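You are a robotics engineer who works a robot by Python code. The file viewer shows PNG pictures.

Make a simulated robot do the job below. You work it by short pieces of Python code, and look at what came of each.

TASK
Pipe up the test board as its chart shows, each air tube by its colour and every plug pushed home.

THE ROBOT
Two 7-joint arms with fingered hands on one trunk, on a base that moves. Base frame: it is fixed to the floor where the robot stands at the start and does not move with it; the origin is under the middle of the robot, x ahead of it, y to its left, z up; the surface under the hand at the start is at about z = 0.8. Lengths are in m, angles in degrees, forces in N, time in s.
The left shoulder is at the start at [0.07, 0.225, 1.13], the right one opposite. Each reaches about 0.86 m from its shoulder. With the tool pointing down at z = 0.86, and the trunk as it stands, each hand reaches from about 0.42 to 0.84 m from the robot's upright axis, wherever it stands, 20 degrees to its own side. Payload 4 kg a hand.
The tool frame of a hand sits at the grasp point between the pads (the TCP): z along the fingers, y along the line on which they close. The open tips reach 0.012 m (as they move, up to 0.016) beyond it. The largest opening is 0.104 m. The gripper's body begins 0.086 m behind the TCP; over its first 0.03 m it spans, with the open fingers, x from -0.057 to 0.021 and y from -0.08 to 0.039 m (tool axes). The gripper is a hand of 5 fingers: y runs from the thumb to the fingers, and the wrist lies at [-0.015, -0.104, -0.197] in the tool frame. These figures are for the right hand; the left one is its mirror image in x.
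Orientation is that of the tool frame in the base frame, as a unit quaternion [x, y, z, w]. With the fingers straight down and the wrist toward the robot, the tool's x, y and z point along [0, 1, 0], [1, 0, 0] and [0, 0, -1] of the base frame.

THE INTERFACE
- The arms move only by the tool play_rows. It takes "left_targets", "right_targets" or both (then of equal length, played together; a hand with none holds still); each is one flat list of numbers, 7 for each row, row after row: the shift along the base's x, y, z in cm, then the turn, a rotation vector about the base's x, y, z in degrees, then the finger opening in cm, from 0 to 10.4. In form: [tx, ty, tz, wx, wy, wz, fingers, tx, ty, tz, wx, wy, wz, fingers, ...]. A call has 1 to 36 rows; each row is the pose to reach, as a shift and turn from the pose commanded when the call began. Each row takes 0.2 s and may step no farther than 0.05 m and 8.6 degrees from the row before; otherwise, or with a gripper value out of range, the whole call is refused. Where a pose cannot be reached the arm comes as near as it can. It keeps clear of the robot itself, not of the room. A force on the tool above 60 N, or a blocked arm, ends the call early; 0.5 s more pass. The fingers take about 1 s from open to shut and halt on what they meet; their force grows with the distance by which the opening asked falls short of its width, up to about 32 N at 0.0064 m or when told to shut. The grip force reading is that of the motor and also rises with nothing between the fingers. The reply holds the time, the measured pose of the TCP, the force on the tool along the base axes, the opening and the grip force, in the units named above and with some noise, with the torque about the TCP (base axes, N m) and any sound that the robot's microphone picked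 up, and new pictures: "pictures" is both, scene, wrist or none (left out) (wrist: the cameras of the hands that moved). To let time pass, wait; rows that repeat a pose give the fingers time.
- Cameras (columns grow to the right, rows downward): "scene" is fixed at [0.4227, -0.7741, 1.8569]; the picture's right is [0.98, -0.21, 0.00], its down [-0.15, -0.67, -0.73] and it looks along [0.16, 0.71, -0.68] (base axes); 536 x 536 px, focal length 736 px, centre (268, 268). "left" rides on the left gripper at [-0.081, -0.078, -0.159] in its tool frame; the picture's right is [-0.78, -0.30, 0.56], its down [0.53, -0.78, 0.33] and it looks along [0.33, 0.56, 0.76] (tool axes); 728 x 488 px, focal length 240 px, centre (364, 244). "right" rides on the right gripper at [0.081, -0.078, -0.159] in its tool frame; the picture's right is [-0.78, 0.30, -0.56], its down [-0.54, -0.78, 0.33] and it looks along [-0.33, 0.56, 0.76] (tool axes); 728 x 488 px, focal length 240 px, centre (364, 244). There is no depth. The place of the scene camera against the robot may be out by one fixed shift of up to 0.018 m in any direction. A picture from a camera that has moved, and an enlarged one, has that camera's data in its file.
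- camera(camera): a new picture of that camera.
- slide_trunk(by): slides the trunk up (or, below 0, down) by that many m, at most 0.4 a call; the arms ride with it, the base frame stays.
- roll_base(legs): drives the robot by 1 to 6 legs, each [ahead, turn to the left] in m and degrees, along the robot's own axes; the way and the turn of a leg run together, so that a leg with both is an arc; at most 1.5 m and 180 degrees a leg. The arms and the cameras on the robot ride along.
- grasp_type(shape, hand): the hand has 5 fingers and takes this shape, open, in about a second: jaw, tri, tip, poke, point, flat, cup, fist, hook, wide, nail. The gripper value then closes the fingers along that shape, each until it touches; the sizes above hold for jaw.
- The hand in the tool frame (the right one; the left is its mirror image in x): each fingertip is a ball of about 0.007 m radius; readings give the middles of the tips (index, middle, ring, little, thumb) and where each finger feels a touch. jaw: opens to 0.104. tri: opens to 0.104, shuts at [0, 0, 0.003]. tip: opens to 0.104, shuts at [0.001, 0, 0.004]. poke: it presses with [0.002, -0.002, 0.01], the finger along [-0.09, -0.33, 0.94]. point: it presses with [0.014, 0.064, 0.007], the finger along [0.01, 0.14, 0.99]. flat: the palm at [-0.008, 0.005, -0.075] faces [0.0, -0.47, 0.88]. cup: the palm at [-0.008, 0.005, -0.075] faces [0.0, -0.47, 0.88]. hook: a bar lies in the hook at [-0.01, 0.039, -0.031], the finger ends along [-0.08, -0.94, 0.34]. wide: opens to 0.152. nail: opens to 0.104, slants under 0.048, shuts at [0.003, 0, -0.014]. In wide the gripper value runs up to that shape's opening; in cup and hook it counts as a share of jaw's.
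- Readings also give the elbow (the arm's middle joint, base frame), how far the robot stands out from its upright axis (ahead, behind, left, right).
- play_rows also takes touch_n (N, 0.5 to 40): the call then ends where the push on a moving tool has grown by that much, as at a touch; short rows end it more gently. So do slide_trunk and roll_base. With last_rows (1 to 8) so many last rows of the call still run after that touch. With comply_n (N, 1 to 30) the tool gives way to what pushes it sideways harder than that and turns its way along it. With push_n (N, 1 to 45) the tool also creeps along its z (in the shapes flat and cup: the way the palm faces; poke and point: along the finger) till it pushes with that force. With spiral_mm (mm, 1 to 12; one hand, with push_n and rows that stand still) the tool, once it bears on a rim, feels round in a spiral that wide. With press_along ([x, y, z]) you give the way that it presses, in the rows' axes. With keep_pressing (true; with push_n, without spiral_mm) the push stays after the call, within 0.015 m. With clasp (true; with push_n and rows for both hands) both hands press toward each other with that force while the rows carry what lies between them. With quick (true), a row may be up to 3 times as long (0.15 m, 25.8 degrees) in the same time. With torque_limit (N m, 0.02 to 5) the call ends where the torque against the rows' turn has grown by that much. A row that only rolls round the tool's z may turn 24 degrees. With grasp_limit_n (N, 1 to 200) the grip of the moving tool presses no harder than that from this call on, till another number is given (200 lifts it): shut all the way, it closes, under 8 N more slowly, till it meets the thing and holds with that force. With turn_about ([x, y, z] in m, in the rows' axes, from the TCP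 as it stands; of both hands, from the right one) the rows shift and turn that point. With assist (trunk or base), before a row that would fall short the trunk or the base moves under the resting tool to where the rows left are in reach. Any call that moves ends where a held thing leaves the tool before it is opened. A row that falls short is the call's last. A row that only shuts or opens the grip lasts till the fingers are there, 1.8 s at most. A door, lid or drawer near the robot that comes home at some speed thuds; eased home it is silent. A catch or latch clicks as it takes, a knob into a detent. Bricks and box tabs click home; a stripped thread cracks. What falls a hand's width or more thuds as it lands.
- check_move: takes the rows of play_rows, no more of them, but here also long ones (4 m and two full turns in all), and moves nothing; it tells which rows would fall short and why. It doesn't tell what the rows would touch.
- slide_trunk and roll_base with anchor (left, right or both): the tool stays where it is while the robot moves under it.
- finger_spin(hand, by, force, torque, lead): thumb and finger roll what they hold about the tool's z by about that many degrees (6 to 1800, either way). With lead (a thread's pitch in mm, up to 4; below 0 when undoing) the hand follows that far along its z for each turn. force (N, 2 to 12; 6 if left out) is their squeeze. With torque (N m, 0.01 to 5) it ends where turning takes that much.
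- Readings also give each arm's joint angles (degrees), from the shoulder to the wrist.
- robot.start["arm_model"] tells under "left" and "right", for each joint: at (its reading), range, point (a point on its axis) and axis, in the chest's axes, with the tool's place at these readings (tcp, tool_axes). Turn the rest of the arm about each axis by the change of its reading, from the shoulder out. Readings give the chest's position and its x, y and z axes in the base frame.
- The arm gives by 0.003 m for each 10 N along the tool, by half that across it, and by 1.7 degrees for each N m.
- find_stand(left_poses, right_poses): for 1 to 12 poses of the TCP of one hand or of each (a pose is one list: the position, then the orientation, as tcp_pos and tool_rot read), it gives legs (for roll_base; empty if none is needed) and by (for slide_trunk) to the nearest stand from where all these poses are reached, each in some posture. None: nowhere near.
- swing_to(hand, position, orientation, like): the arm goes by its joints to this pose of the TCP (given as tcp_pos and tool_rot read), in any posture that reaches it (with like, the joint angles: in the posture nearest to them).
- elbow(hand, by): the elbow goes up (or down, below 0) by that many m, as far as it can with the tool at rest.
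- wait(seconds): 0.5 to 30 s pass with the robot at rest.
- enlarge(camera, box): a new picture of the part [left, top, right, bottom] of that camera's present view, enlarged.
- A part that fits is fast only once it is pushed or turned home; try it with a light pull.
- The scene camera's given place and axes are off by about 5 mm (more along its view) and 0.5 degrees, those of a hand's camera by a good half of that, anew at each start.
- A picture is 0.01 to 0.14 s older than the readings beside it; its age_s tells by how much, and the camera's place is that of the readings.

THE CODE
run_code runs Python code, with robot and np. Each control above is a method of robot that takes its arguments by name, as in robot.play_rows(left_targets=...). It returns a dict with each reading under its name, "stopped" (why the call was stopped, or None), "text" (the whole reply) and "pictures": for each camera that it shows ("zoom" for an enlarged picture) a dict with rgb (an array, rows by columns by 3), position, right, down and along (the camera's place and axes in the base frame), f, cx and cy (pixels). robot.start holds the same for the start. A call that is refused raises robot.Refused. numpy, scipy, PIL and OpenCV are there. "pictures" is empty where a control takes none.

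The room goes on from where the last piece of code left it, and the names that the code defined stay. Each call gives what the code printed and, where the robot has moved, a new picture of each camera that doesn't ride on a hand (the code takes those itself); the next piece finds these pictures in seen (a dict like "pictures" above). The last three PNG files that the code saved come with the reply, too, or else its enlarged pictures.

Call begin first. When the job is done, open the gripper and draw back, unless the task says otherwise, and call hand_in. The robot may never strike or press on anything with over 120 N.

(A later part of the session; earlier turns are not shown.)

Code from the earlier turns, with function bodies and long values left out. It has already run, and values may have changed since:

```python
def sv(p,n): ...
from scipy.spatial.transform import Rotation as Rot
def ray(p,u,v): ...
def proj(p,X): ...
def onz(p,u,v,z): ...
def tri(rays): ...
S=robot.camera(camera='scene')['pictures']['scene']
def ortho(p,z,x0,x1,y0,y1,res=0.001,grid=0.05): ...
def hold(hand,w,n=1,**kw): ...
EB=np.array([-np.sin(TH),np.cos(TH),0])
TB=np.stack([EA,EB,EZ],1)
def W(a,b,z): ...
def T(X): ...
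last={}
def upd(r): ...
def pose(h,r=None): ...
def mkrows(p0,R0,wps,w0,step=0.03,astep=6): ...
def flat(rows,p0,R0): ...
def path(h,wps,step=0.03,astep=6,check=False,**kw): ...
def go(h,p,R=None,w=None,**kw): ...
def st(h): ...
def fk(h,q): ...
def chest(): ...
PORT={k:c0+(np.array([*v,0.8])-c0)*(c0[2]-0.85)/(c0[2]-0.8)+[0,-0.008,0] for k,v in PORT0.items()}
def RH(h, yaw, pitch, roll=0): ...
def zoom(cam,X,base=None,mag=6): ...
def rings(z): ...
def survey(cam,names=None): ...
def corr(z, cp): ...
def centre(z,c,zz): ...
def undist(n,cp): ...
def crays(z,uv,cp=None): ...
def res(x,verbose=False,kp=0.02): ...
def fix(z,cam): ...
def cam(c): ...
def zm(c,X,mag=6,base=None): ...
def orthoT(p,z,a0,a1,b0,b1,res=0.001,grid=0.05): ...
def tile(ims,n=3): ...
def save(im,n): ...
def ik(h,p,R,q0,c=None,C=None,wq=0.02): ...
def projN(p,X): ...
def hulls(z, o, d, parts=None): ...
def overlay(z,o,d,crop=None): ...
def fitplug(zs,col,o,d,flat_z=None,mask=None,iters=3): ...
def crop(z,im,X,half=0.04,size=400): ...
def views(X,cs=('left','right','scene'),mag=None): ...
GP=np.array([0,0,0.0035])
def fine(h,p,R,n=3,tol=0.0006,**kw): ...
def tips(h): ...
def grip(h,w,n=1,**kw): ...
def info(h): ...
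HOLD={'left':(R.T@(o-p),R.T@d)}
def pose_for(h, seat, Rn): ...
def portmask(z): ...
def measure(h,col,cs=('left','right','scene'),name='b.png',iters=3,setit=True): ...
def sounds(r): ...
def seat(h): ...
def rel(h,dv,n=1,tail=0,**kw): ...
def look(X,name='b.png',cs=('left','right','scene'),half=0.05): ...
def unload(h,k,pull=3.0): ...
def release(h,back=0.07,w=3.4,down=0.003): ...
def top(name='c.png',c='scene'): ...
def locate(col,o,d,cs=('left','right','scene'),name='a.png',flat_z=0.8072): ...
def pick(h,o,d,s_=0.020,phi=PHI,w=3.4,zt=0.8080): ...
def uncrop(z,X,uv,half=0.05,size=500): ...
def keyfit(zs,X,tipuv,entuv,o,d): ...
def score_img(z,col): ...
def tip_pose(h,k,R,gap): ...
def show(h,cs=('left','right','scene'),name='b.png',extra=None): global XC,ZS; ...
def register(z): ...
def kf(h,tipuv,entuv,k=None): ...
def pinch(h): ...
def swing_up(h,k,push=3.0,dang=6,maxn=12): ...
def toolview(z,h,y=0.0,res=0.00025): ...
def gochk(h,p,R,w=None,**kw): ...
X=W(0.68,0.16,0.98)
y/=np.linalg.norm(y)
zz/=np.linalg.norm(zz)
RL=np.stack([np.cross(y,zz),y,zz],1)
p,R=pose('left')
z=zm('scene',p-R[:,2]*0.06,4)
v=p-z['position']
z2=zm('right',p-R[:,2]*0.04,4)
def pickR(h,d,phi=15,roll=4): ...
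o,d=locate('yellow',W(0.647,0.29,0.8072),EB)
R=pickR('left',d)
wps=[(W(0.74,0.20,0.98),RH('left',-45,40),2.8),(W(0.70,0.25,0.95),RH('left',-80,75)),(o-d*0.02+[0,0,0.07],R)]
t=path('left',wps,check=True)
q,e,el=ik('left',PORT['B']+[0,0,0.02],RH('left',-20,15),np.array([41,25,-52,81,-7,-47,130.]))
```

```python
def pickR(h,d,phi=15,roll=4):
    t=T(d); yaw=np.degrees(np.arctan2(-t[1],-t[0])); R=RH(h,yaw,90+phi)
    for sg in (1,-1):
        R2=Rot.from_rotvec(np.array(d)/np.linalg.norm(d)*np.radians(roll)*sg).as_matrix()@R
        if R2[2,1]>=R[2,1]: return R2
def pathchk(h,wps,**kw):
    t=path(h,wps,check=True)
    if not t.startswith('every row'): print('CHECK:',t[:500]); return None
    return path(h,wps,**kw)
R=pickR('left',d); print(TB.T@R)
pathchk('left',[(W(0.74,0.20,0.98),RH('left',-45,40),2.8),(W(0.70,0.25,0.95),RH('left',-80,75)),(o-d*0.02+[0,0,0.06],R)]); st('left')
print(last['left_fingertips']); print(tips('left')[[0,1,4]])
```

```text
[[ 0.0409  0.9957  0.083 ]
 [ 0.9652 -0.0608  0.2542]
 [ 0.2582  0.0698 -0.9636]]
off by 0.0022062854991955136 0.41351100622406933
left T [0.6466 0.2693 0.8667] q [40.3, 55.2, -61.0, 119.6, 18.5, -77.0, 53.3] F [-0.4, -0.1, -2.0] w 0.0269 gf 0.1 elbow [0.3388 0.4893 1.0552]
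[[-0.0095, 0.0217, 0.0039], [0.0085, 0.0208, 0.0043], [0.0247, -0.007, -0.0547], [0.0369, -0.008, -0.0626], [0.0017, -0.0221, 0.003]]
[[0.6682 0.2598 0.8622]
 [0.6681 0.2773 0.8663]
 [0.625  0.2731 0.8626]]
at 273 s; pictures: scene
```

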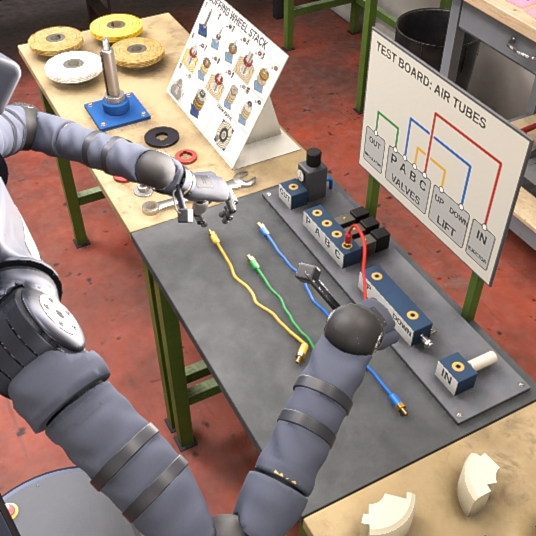

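```python
def pick(h,o,d,s_=0.019,phi=15,roll=4,w=2.8,zt=0.8105):
    R=pickR(h,d,phi,roll); G=o-d*s_; G[2]=zt
    go(h,G-R@GP+[0,0,0.02],R,w=w); fine(h,G-R@GP+[0,0,0.02],R)
    r=rel(h,[0,0,-0.015],8,1,touch_n=2.5)
    if r['stopped']:
        info(h); print('early touch',tips(h)[[0,1,4]]); return False
    p1,_=pose(h); e=G-R@GP-p1; rel(h,[e[0],e[1],0],1,1)
    r=rel(h,[0,0,e[2]-0.004],9,0,touch_n=2.0)
    print('tips',tips(h)[[0,1,4]],'want',T(G)); za=zm(h,G,4)
    if tips(h)[[0,1,4],2].min()>zt+0.003: info(h); save(za,'a.png'); return False
    grip(h,0,4,grasp_limit_n=7); grip(h,0,3,grasp_limit_n=200); info(h); zb=zm(h,G,4); print('tips',tips(h)[[0,1,4]])
    p,R=pose(h); HOLD[h]=(R.T@(o-p),R.T@d); print('hold',HOLD[h])
    rel(h,[0,0,0.02],4,2); info(h); zc=zm(h,G+[0,0,0.02],4)
    upd(robot.wait(seconds=4)); info(h); zd=zm(h,G+[0,0,0.02],4)
    save(tile([za,zb,zc,zd],2),'a.png'); return True
pick('left',o,d)
```

```text
off by 0.0021736827507250756 0.544719637827997
  stop: stopped in row 7 (left hand): the force on the tool changed by as much
tips [[0.6684 0.261  0.8096]
 [0.6683 0.2785 0.8139]
 [0.625  0.2721 0.8097]] want [0.6482 0.2718 0.8105]
left w 0.0053 gf 4.7 F [1.3, 0.3, 4.3] mean [0.4, 0.17, 3.61] tips [[-0.0098, 0.0103, 0.0051], [-0.0001, -0.0157, 0.0047]] touch ['left_touch: [[-0.0093, 0.0047, 0.0061], [0.008, 0.0036, 0.0061], -, -, [-0.0008, -0.0106, 0.0071]]']
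tips [[0.6576 0.2619 0.808 ]
 [0.6568 0.279  0.8137]
 [0.6321 0.2727 0.8091]]
hold (array([0.0175, 0.0004, 0.0125]), array([0.9656, 0.0032, 0.2599]))
left w 0.0057 gf 5.3 F [0.3, -0.5, 0.3] mean [0.3, 0.06, -0.59] tips [[-0.0098, 0.0103, 0.0051], [0.0009, -0.0157, 0.0034]] touch ['left_touch: [[-0.0099, 0.0053, 0.0066], [0.0081, 0.0041, 0.0069], -, -, [-0.0023, -0.0105, 0.0059]]']
left w 0.0058 gf 5.0 F [-1.3, 0.2, -0.4] mean [-0.02, -0.13, -0.12] tips [[-0.0098, 0.0103, 0.0051], [0.0009, -0.0157, 0.0034]] touch ['left_touch: [[-0.0103, 0.0044, 0.0063], [0.0082, 0.0037, 0.0073], -, -, [-0.0017, -0.0102, 0.0061]]']
at 288 s; pictures: scene, a.png
```

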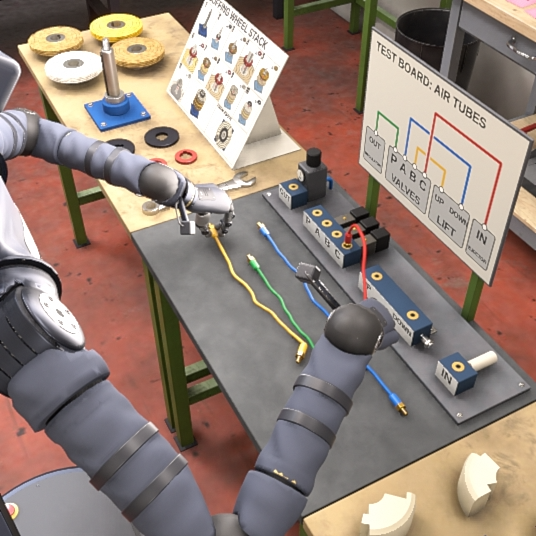

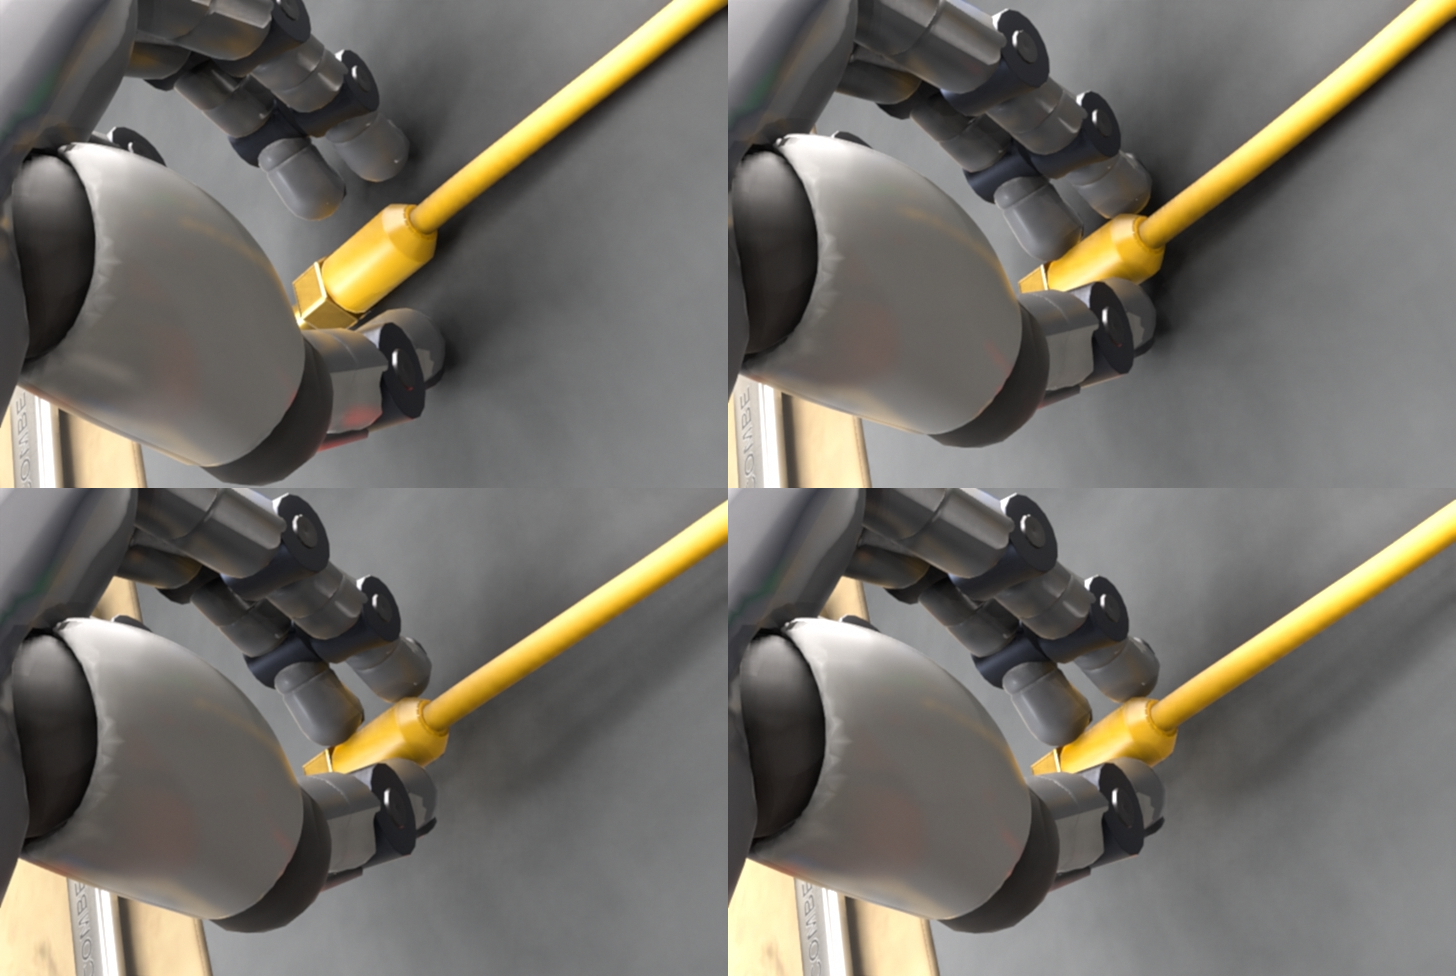

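```python
HOLD['left']=(np.array([0.0175,-0.003,0.0125]),np.array([0.966,0,0.26]))
RR=RH('left',-24,15); pp=tip_pose('left','B',RR,0.02)
gochk('right',W(0.66,-0.20,0.97),RH('right',105,68))
pathchk('left',[(W(0.68,0.245,0.88),RH('left',-85,80)),(W(0.76,0.19,0.915),RH('left',-55,35)),(pp+W(-0.02,0.005,0.008),RR),(pp,RR)],step=0.015,astep=6)
fine('left',pp,RR); info('left'); st('left'); show('left'); save(cam('right'),'c.png')
```

```text
STOPPED stopped in row 4 (left hand): the held thing left the tool; the commanded pose is now the measured one
off by 0.23663568926865838 97.31156280171265
left w 0.0001 gf 32.0 F [-0.2, -0.8, 0.1] mean [-0.02, -0.13, -0.12] tips [[-0.01, 0.0009, 0.004], [0.0, -0.0003, -0.0007]] touch []
left T [0.857  0.1327 0.904 ] q [24.1, 4.2, -27.3, 78.6, -48.5, -44.3, 145.1] F [-0.2, -0.8, 0.1] w 0.0001 gf 32.0 elbow [0.3533 0.2417 0.9154]
model seat [0.8626 0.1268 0.8837] dir [-0.0026 -0.0025 -1.0004]
at 296 s; pictures: scene, b.png, c.png
```

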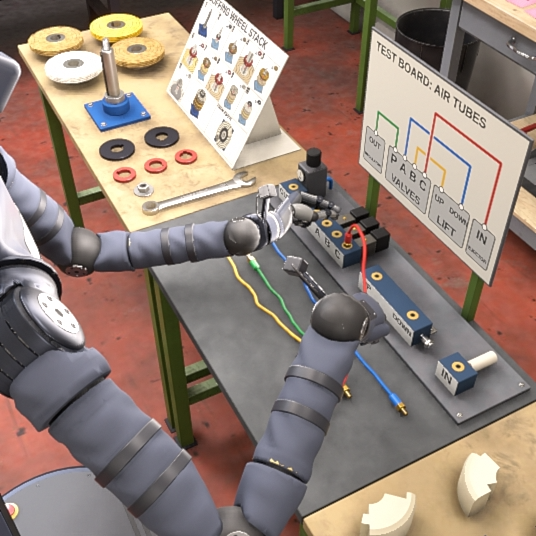

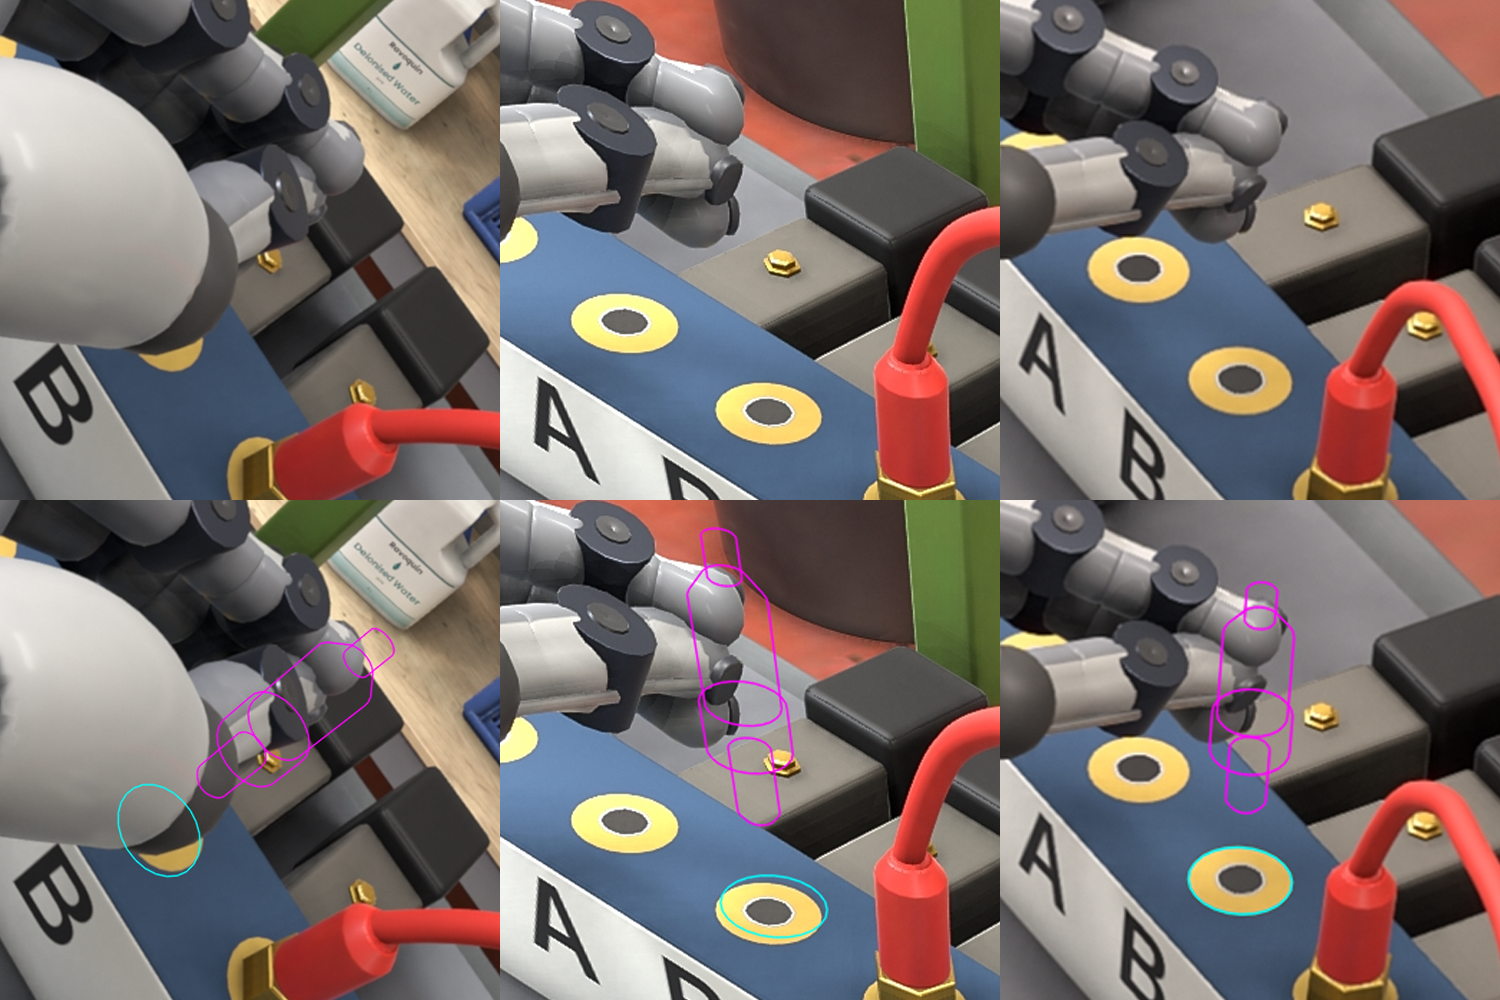

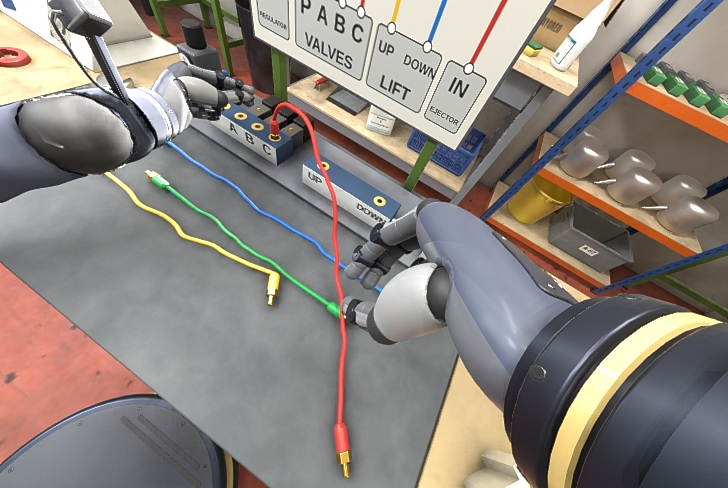

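```python
class Halt(Exception): pass
_path=path
def path(h,wps,**kw):
    r=_path(h,wps,**kw)
    if isinstance(r,dict) and r['stopped'] and 'touch_n' not in kw: raise Halt(r['stopped'])
    return r
def pathchk(h,wps,**kw):
    t=path(h,wps,check=True)
    if not t.startswith('every row'): raise Halt('CHECK:'+t[:500])
    return path(h,wps,**kw)
def gochk(h,p,R,w=None,**kw): return pathchk(h,[(p,R,w)],**kw)
_fine=fine
def fine(h,p,R,**kw):
    if np.linalg.norm(pose(h)[0]-p)>0.012: raise Halt('fine: too far')
    _fine(h,p,R,**kw)
pathchk('left',[(W(0.80,0.16,0.95),RH('left',-35,30)),(W(0.74,0.20,0.97),RH('left',-60,55))])
upd(robot.grasp_type(shape='tip',hand='left')); upd(robot.grasp_type(shape='tip',hand='right')); WID={'left':10.2,'right':10.2}
grip('left',3.2,2); grip('right',3.2,2)
top('c.png'); save(cam('left'),'b.png')
```

```text
off by 0.004279795786950765 0.5328504478018424
at 304 s; pictures: scene, c.png, b.png
```

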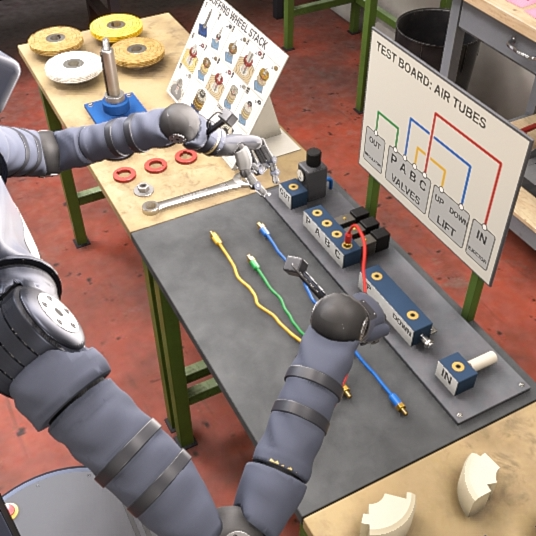

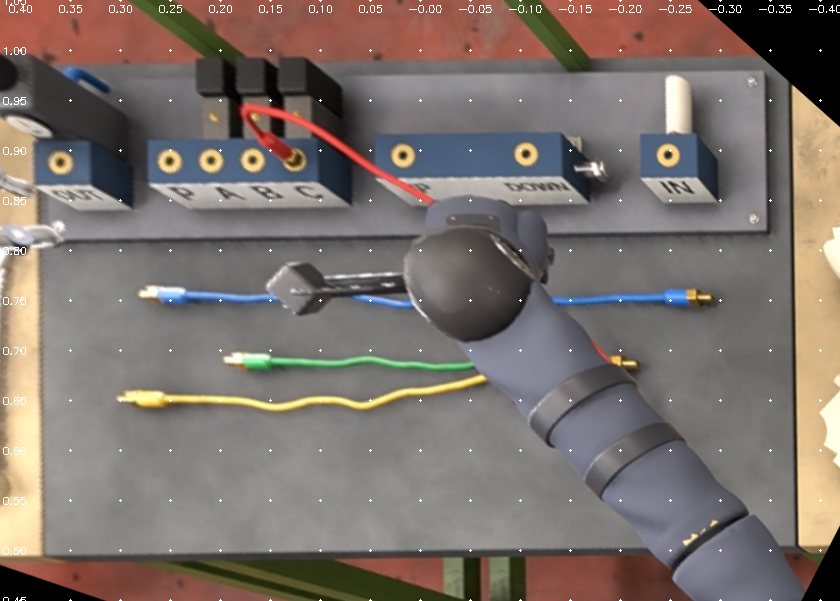

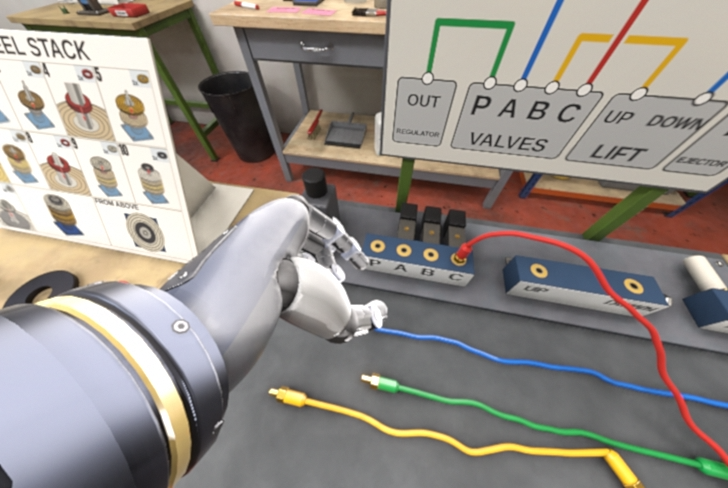

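```python
def pick(h,o,d,s_=0.020,phi=48,roll=2.5,w=3.0,zt=0.8085,lim=200,lift=0.015):
    R=pickR(h,d,phi,roll); G=o-d*s_; G[2]=zt
    gochk(h,G-R@GP+[0,0,0.02],R,w=w); fine(h,G-R@GP+[0,0,0.02],R)
    r=rel(h,[0,0,-0.015],8,1,touch_n=3)
    if r['stopped']:
        info(h); print(tips(h)[[0,4]]); raise Halt('early touch')
    p1,_=pose(h); e=G-R@GP-p1; rel(h,[e[0],e[1],0],1,1)
    r=rel(h,[0,0,e[2]-0.005],10,0,touch_n=3.0)
    print('tips',tips(h)[[0,4]].tolist(),'want',T(G)); za=zm(h,G,4)
    if tips(h)[[0,4],2].min()>zt+0.003: info(h); save(za,'a.png'); raise Halt('not down')
    grip(h,0,4,grasp_limit_n=7); grip(h,0,3,grasp_limit_n=lim); info(h); zb=zm(h,G,4); print('tips',np.round(tips(h)[[0,4]],4).tolist())
    p,R=pose(h); HOLD[h]=(R.T@(o-p),R.T@d); print('hold',HOLD[h])
    rel(h,[0,0,lift],4,2); info(h); zc=zm(h,G+[0,0,lift],4)
    save(tile([za,zb,zc],2),'a.png'); return True
o,d=locate('yellow',W(0.652,0.286,0.8072),EB,name='b.png')
R=pickR('left',d,48,2.5)
pathchk('left',[(o-d*0.02+[0,0,0.07],R)]); st('left')
pick('left',o,d,lim=30)
for lim in (24,40):
    grip('left',0,4,grasp_limit_n=lim); info('left')
```

```text
lying seat [0.6494 0.286  0.8072] dir [-0.0119  0.9999  0.    ] score 1580
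left T [0.6509 0.2661 0.8764] q [49.7, 37.1, -77.4, 110.0, -0.9, -109.0, 44.2] F [0.2, -0.2, -0.1] w 0.0308 gf 0.2 elbow [0.4134 0.412  1.0306]
off by 0.002598045939694477 0.24620441797598855
  stop: stopped in row 8 (left hand): the force on the tool changed by as much
tips [[0.6718559303727615, 0.2668686732344112, 0.8091479850511054], [0.6266268932710233, 0.2655942546763152, 0.8091402269350264]] want [0.6496 0.266  0.8085]
left w 0.0111 gf 13.8 F [1.3, -0.6, 2.2] mean [-0.17, 0.59, 1.33] tips [[-0.0006, 0.0114, 0.0035], [0.0015, -0.0144, 0.0035]] touch ['left_touch: [[-0.0012, 0.008, 0.0052], -, -, -, [-0.0011, -0.0095, 0.0038]]']
tips [[0.6614, 0.2652, 0.8093], [0.6355, 0.2664, 0.8097]]
hold (array([ 0.0122, -0.0006,  0.0201]), array([ 0.6706, -0.0042,  0.7418]))
left w 0.0112 gf 13.7 F [0.0, 0.1, 0.2] mean [-0.02, -0.07, 0.22] tips [[-0.0032, 0.011, 0.0042], [0.0015, -0.0144, 0.0035]] touch ['left_touch: [[-0.0027, 0.0081, 0.0051], -, -, -, [-0.0009, -0.009, 0.0039]]']
left w 0.0104 gf 16.1 F [0.9, -0.4, -0.9] mean [0.01, 0.03, -0.39] tips [[-0.0018, 0.0112, 0.0044], [-0.0017, -0.0124, 0.0035]] touch ['left_touch: [[-0.0014, 0.0074, 0.0049], -, -, -, [-0.0038, -0.0084, 0.0042]]']
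STOPPED stopped in row 2 (left hand): the held thing left the tool; the commanded pose is now the measured one
left w 0.0002 gf 17.2 F [-0.6, -0.4, 0.2] mean [-0.15, 0.03, 0.42] tips [[-0.001, 0.0062, 0.0051], [0.0001, -0.0074, 0.0024]] touch []
at 321 s; pictures: scene, b.png, a.png
```

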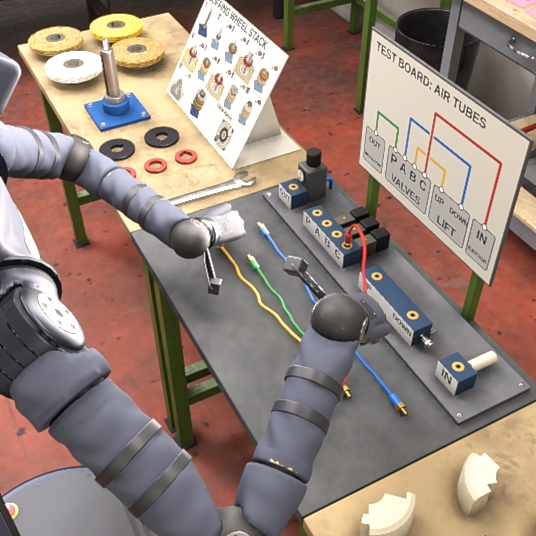

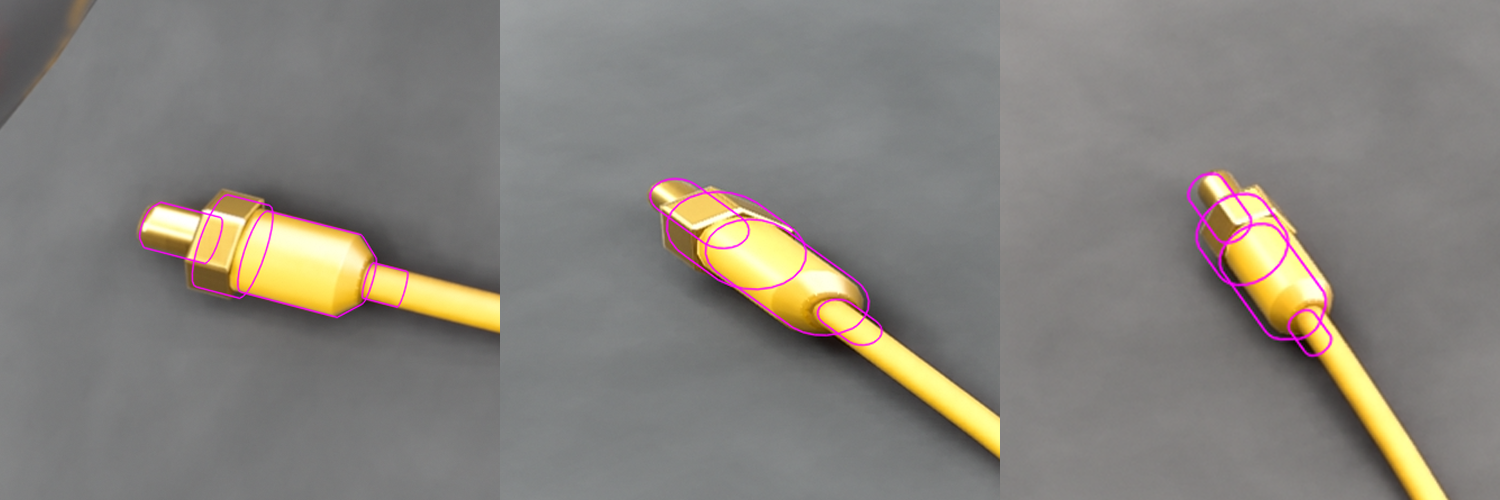

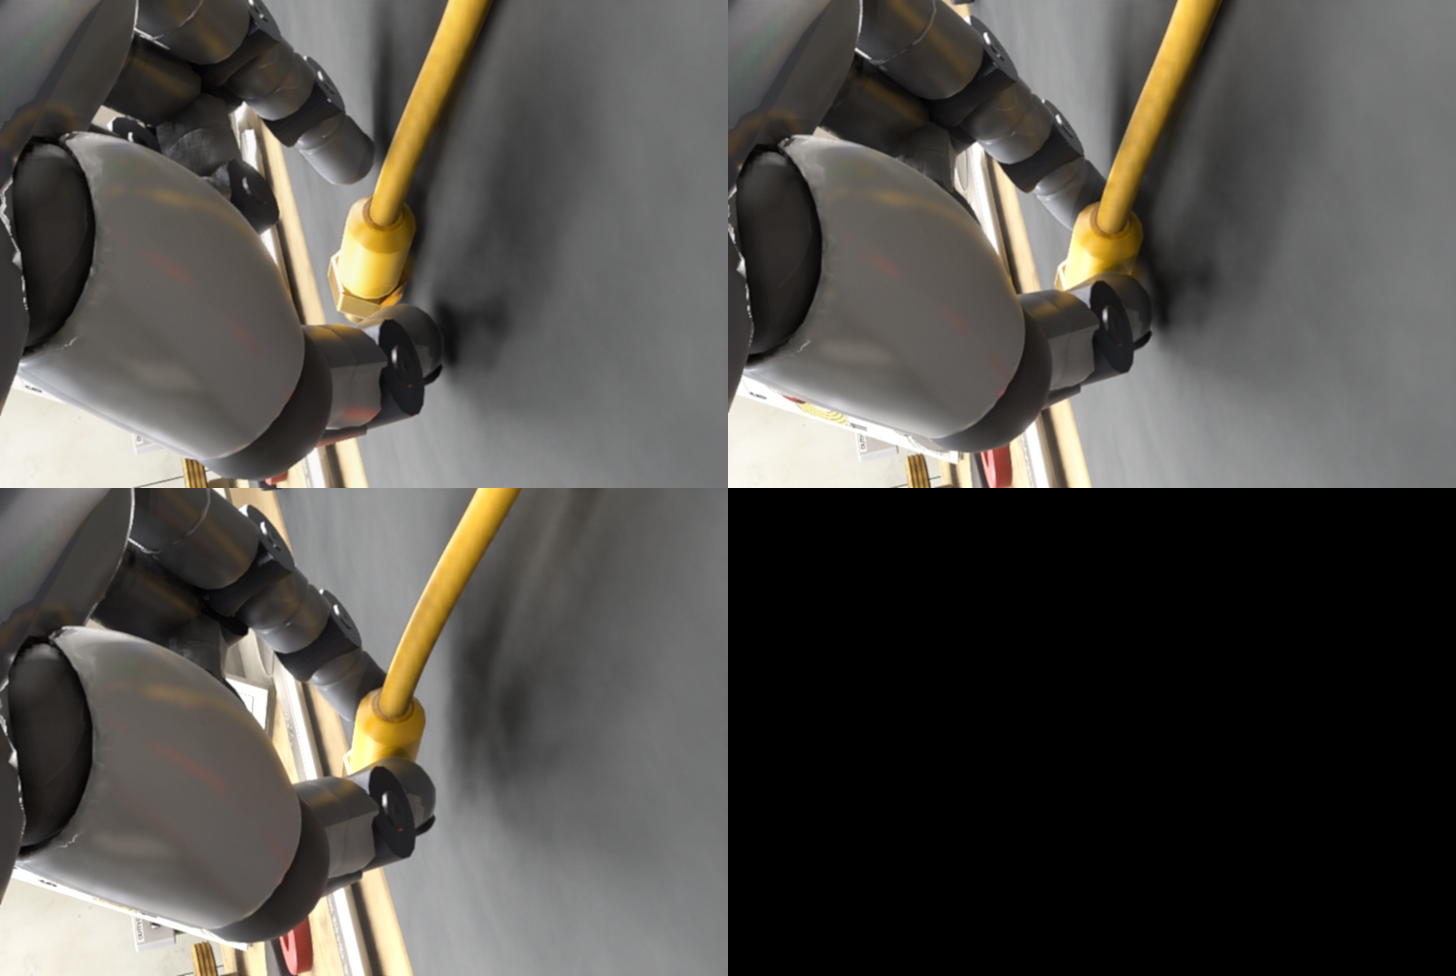

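```python
grip('left',3.0,2); rel('left',[0,0,0.05],3,1)
pathchk('left',[(W(0.68,0.24,0.93),RH('left',-90,95))])
upd(robot.grasp_type(shape='nail',hand='left')); WID['left']=10.2
ims=[]
for w in (4.8,2.6,1.3):
    grip('left',w,3); print(w,last['left_width'],last['left_fingertips'])
    p,R=pose('left'); X=p-R[:,2]*0.025
    ims+= [crop(z,z['rgb'],X,0.055,480) for z in views(X,('right','scene','left'))]
save(tile(ims,3),'a.png'); top('c.png')
```

```text
4.8 0.0486 [[-0.0006, 0.0309, -0.0144], [0.0085, -0.0046, -0.0472], [0.0232, -0.0075, -0.0559], [0.0361, -0.0081, -0.0624], [-0.0012, -0.0321, -0.0137]]
2.6 0.0258 [[-0.002, 0.0204, -0.0134], [0.0085, -0.0046, -0.0472], [0.0248, -0.0073, -0.0548], [0.0361, -0.0081, -0.0624], [-0.0022, -0.0205, -0.0154]]
1.3 0.0121 [[-0.0037, 0.0129, -0.0132], [0.0085, -0.0046, -0.0472], [0.0248, -0.0073, -0.0548], [0.0361, -0.0081, -0.0624], [-0.0029, -0.0139, -0.0152]]
at 332 s; pictures: scene, a.png, c.png
```

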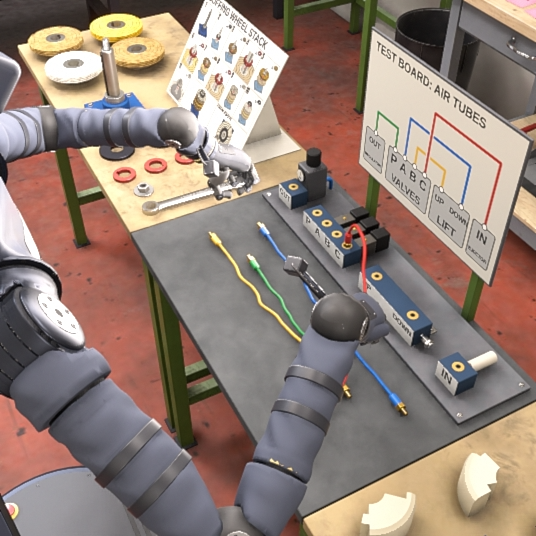

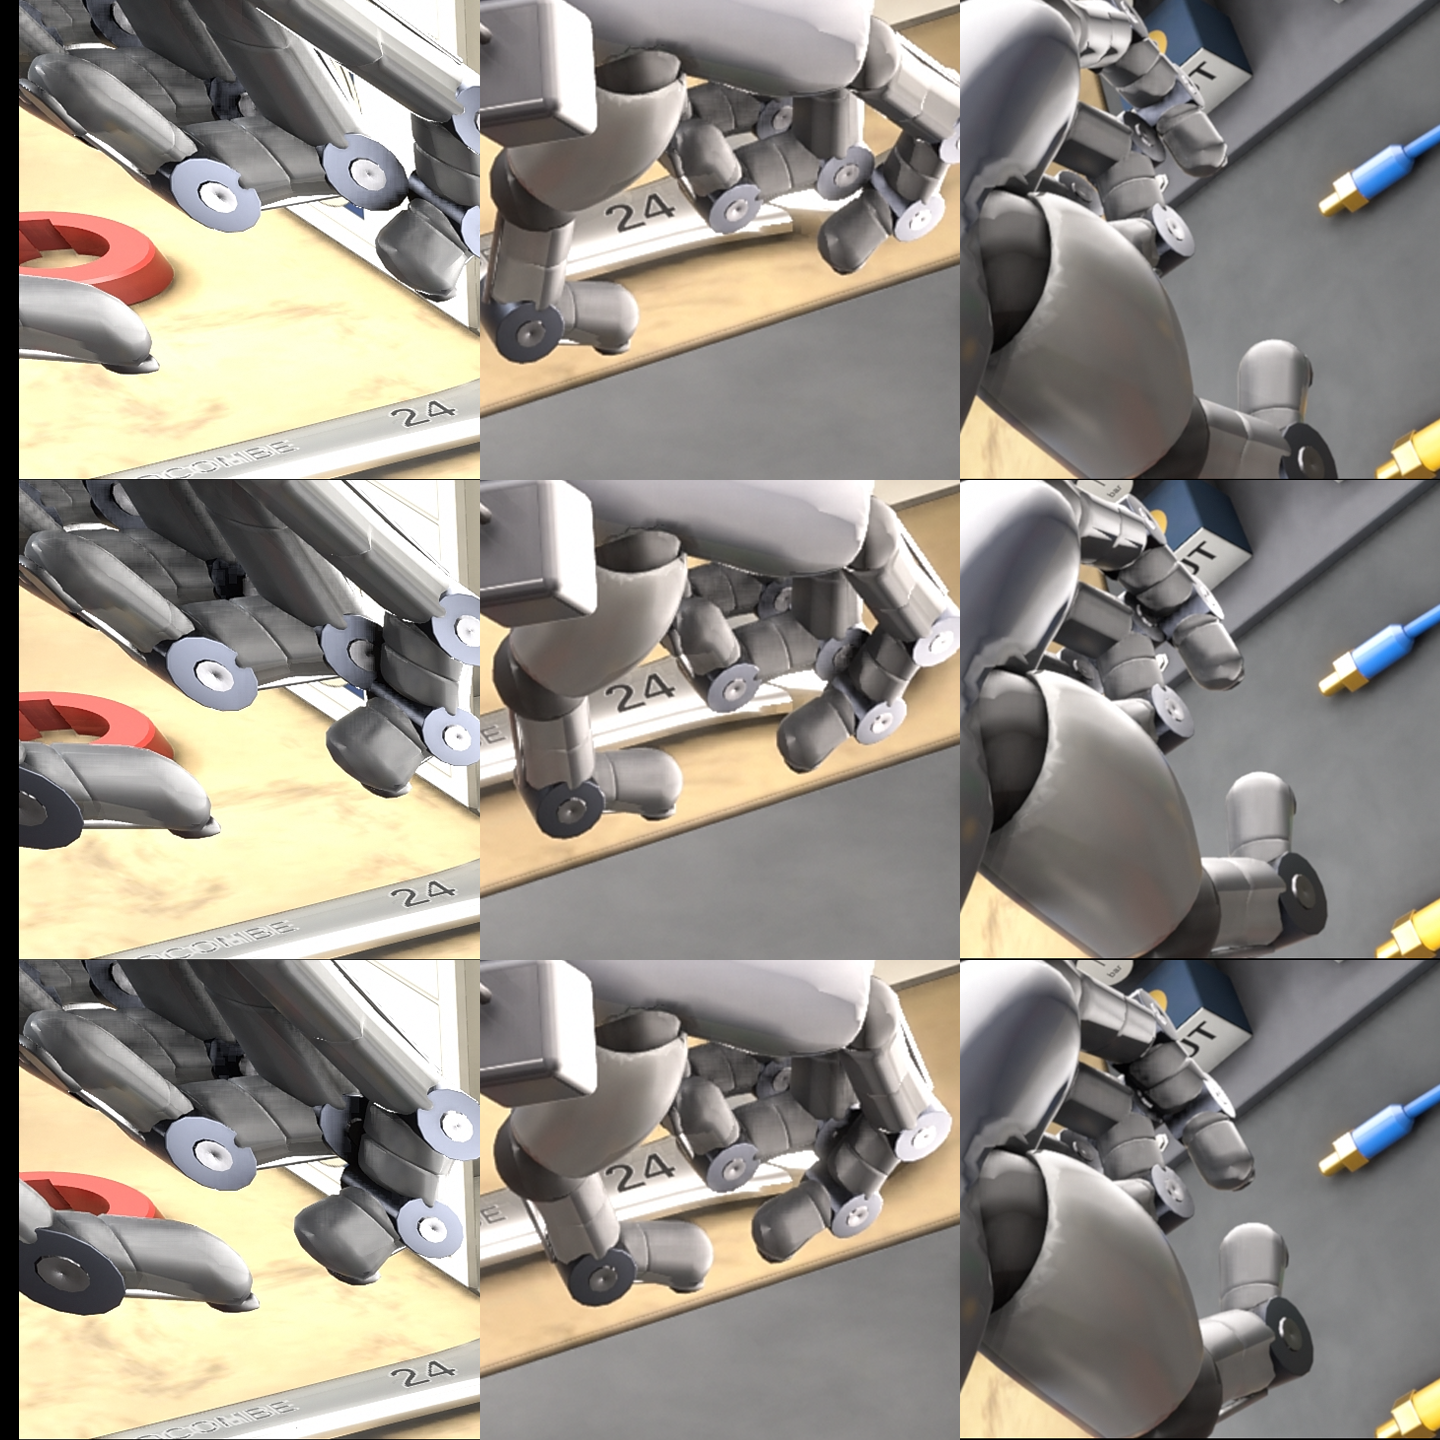

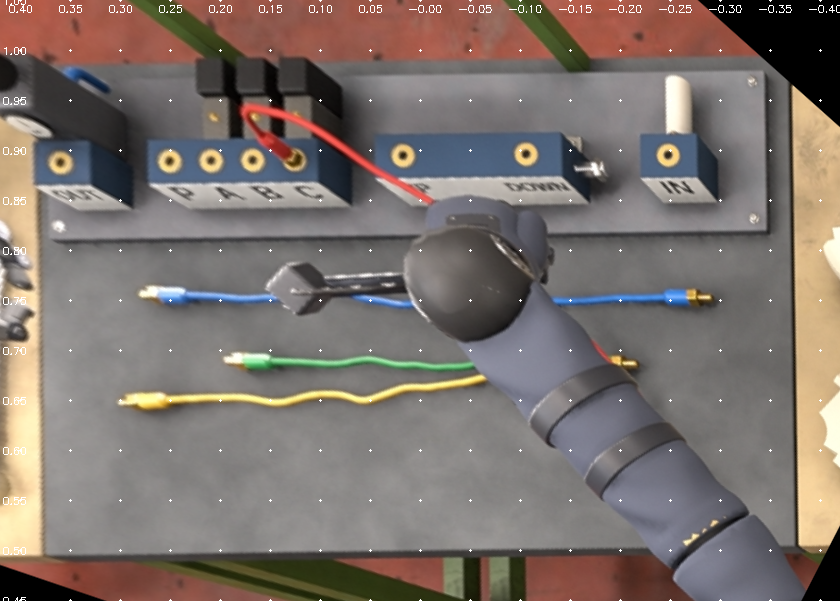

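```python
GPN={'left':np.array([-0.003,0,-0.0142]),'right':np.array([0.003,0,-0.0142])}
o,d=locate('yellow',W(0.649,0.286,0.8072),EB,name='b.png')
h='left'; R=pickR(h,d,45,0); G=o-d*0.023; G[2]=0.808
gochk(h,G-R@GPN[h]+[0,0,0.025],R,w=2.8); fine(h,G-R@GPN[h]+[0,0,0.025],R); st(h); print(tips(h)[[0,4]])
r=rel(h,[0,0,-0.016],8,1,touch_n=3)
if not r['stopped']:
    p1,_=pose(h); e=G-R@GPN[h]-p1; rel(h,[e[0],e[1],0],1,1)
    r=rel(h,[0,0,e[2]-0.005],12,0,touch_n=3.0)
info(h); print(tips(h)[[0,4]],T(G)); za=zm(h,G,4); save(za,'a.png')
```

```text
lying seat [0.646  0.2841 0.8072] dir [-0.0726  0.9974  0.    ] score 1435
off by 0.004582010398947172 0.3597165497920043
left T [0.6473 0.2712 0.8247] q [44.4, 35.5, -74.7, 103.3, -0.7, -104.6, 47.2] F [-0.2, -0.3, 0.4] w 0.028 gf 0.1 elbow [0.4025 0.4053 1.0087]
[[0.6695 0.2619 0.8335]
 [0.6259 0.2583 0.8347]]
  stop: stopped in row 12 (left hand): the force on the tool changed by as muc
left w 0.029 gf 0.1 F [-0.4, 0.3, 1.6] mean [-0.36, -0.07, 0.01] tips [[-0.0016, 0.0215, -0.014], [-0.001, -0.0223, -0.015]] touch ['left_touch: [[-0.006, 0.0175, -0.0063], -, -, -, [-0.0078, -0.0171, -0.0078]]']
[[0.6707 0.2655 0.8089]
 [0.627  0.2619 0.8101]] [0.6477 0.2612 0.808 ]
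at 341 s; pictures: scene, b.png, a.png
```

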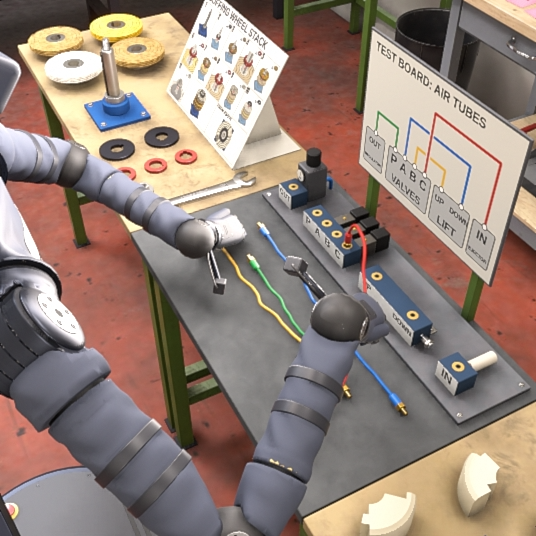

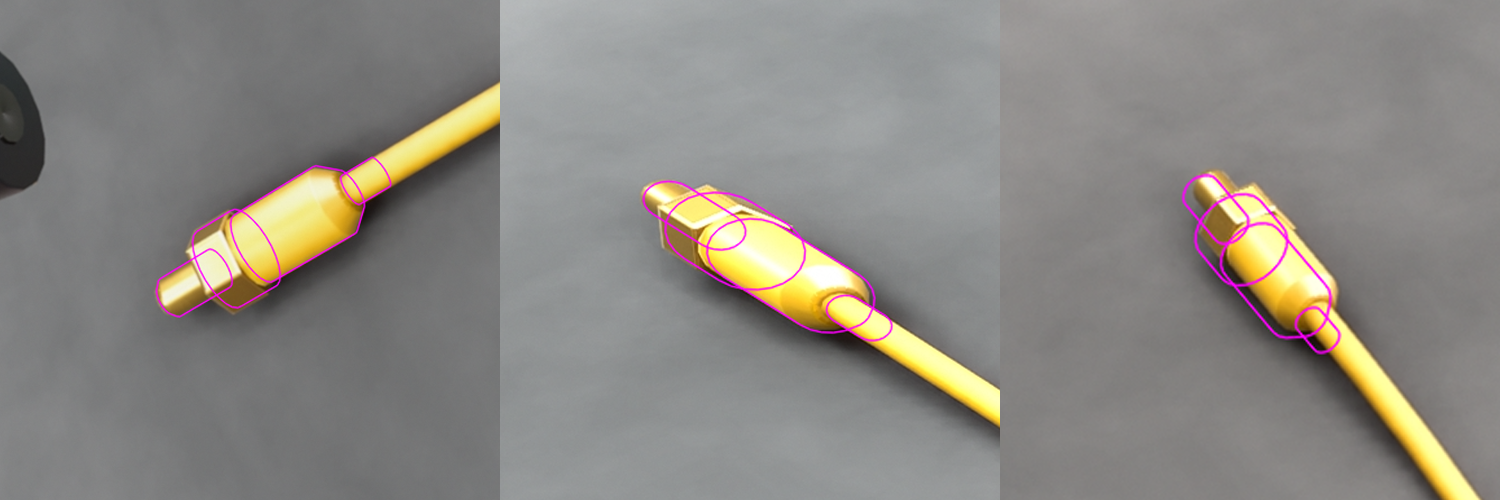

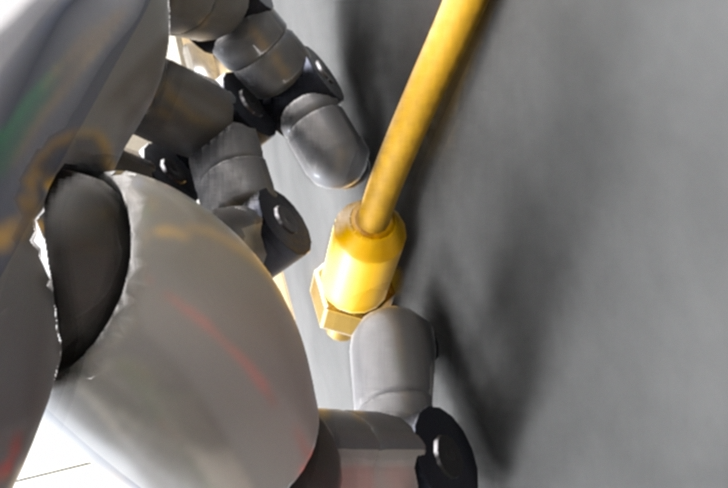

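```python
r=grip(h,0,5,grasp_limit_n=6,push_n=3,press_along=[0,0,-1]); info(h); z1=zm(h,G,4); print(tips(h)[[0,4]])
r=grip(h,0,3,grasp_limit_n=200); info(h); z2=zm(h,G,4)
p,R=pose(h); HOLD[h]=(R.T@(o-p),R.T@d); print(HOLD[h])
rel(h,[0,0,0.015],4,2); info(h); z3=zm(h,G+[0,0,0.015],4)
upd(robot.wait(seconds=5)); info(h); z4=zm(h,G+[0,0,0.015],4)
save(tile([z1,z2,z3,z4],2),'a.png')
```

```text
left w 0.0127 gf 6.3 F [0.5, -0.6, 3.0] mean [0.49, 0.16, 2.9] tips [[-0.0025, 0.0128, -0.014], [-0.0032, -0.0154, -0.0146]] touch ['left_touch: [[-0.0028, 0.0083, -0.0116], -, -, -, [-0.004, -0.0087, -0.013]]']
[[0.6608 0.2619 0.8077]
 [0.6328 0.2589 0.8076]]
left w 0.009 gf 32.1 F [-0.9, -1.5, 3.6] mean [-0.49, -0.15, 2.86] tips [[-0.0034, 0.0107, -0.0142], [-0.0027, -0.0127, -0.0158]] touch ['left_touch: [[-0.0014, 0.0072, -0.0109], -, -, -, [-0.0034, -0.0093, -0.0118]]']
(array([ 0.0137, -0.    ,  0.003 ]), array([0.7126, 0.0019, 0.7016]))
left w 0.0089 gf 14.2 F [-0.1, -0.1, -0.4] mean [-0.1, -0.01, 0.37] tips [[-0.0034, 0.0116, -0.013], [-0.0029, -0.0138, -0.0141]] touch ['left_touch: [[-0.0028, 0.0071, -0.0133], -, -, -, [-0.0046, -0.0089, -0.0136]]']
left w 0.0089 gf 14.4 F [-0.7, -0.4, 0.3] mean [-0.12, -0.03, -0.04] tips [[-0.0034, 0.0116, -0.013], [-0.0029, -0.0138, -0.0141]] touch ['left_touch: [[-0.0024, 0.0071, -0.0131], -, -, -, [-0.0031, -0.0095, -0.013]]']
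at 350 s; pictures: scene, a.png
```

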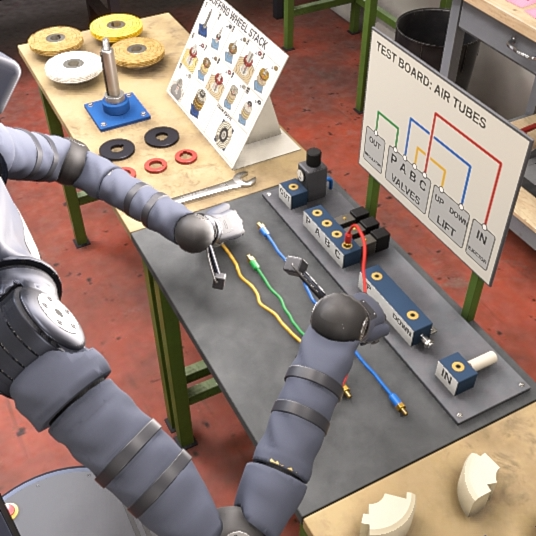

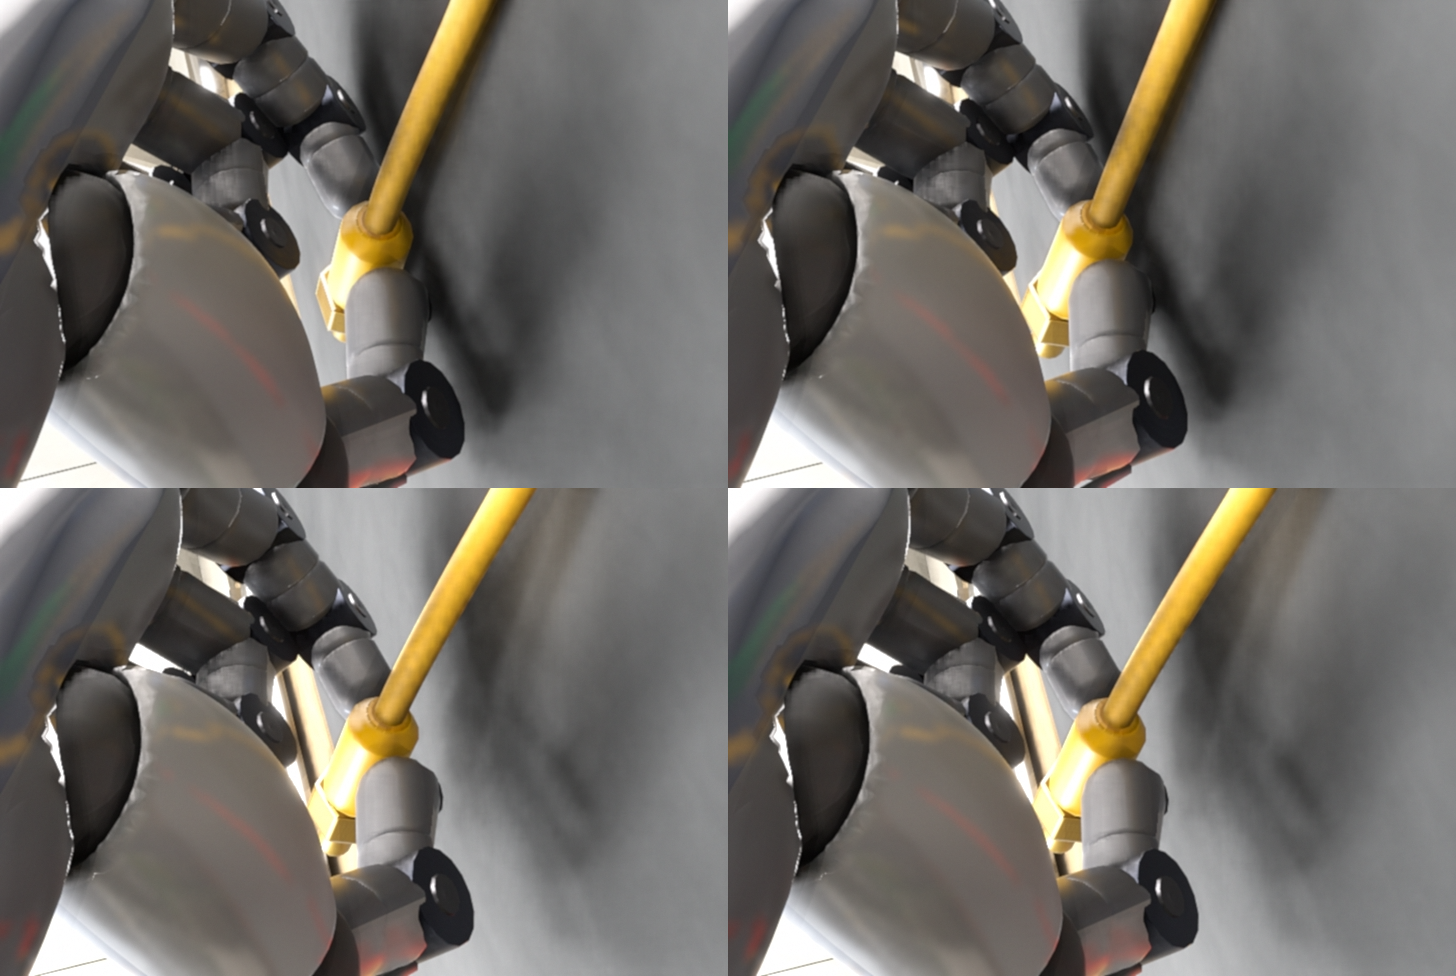

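```python
pathchk('left',[(W(0.675,0.24,0.87),RH('left',-85,95)),(W(0.75,0.18,0.895),RH('left',-45,36))],step=0.012,astep=6)
info('left'); st('left')
HOLD['left']=(np.array([0.016,-0.001,-0.001]),np.array([0.83,0,0.56]))
show('left',name='a.png'); z1=ZS[0]
upd(robot.wait(seconds=8)); show('left',name='b.png')
```

```text
off by 0.0034403785452154817 0.5061445034454546
left w 0.0089 gf 14.1 F [0.3, -0.4, -0.8] mean [-0.12, -0.03, -0.04] tips [[-0.0034, 0.0116, -0.013], [-0.0029, -0.0138, -0.0141]] touch ['left_touch: [[-0.0021, 0.0069, -0.0133], -, -, -, [-0.0031, -0.009, -0.014]]']
left T [0.7531 0.1814 0.8944] q [17.1, 31.5, -30.6, 107.2, -1.3, -52.9, 108.7] F [0.3, -0.4, -0.8] w 0.0089 gf 14.1 elbow [0.3028 0.3936 0.9379]
model seat [0.7451 0.1879 0.8818] dir [-0.0221  0.0244 -1.0007]
model seat [0.7451 0.1879 0.8817] dir [-0.0204  0.0255 -1.0007]
at 364 s; pictures: scene, a.png, b.png
```

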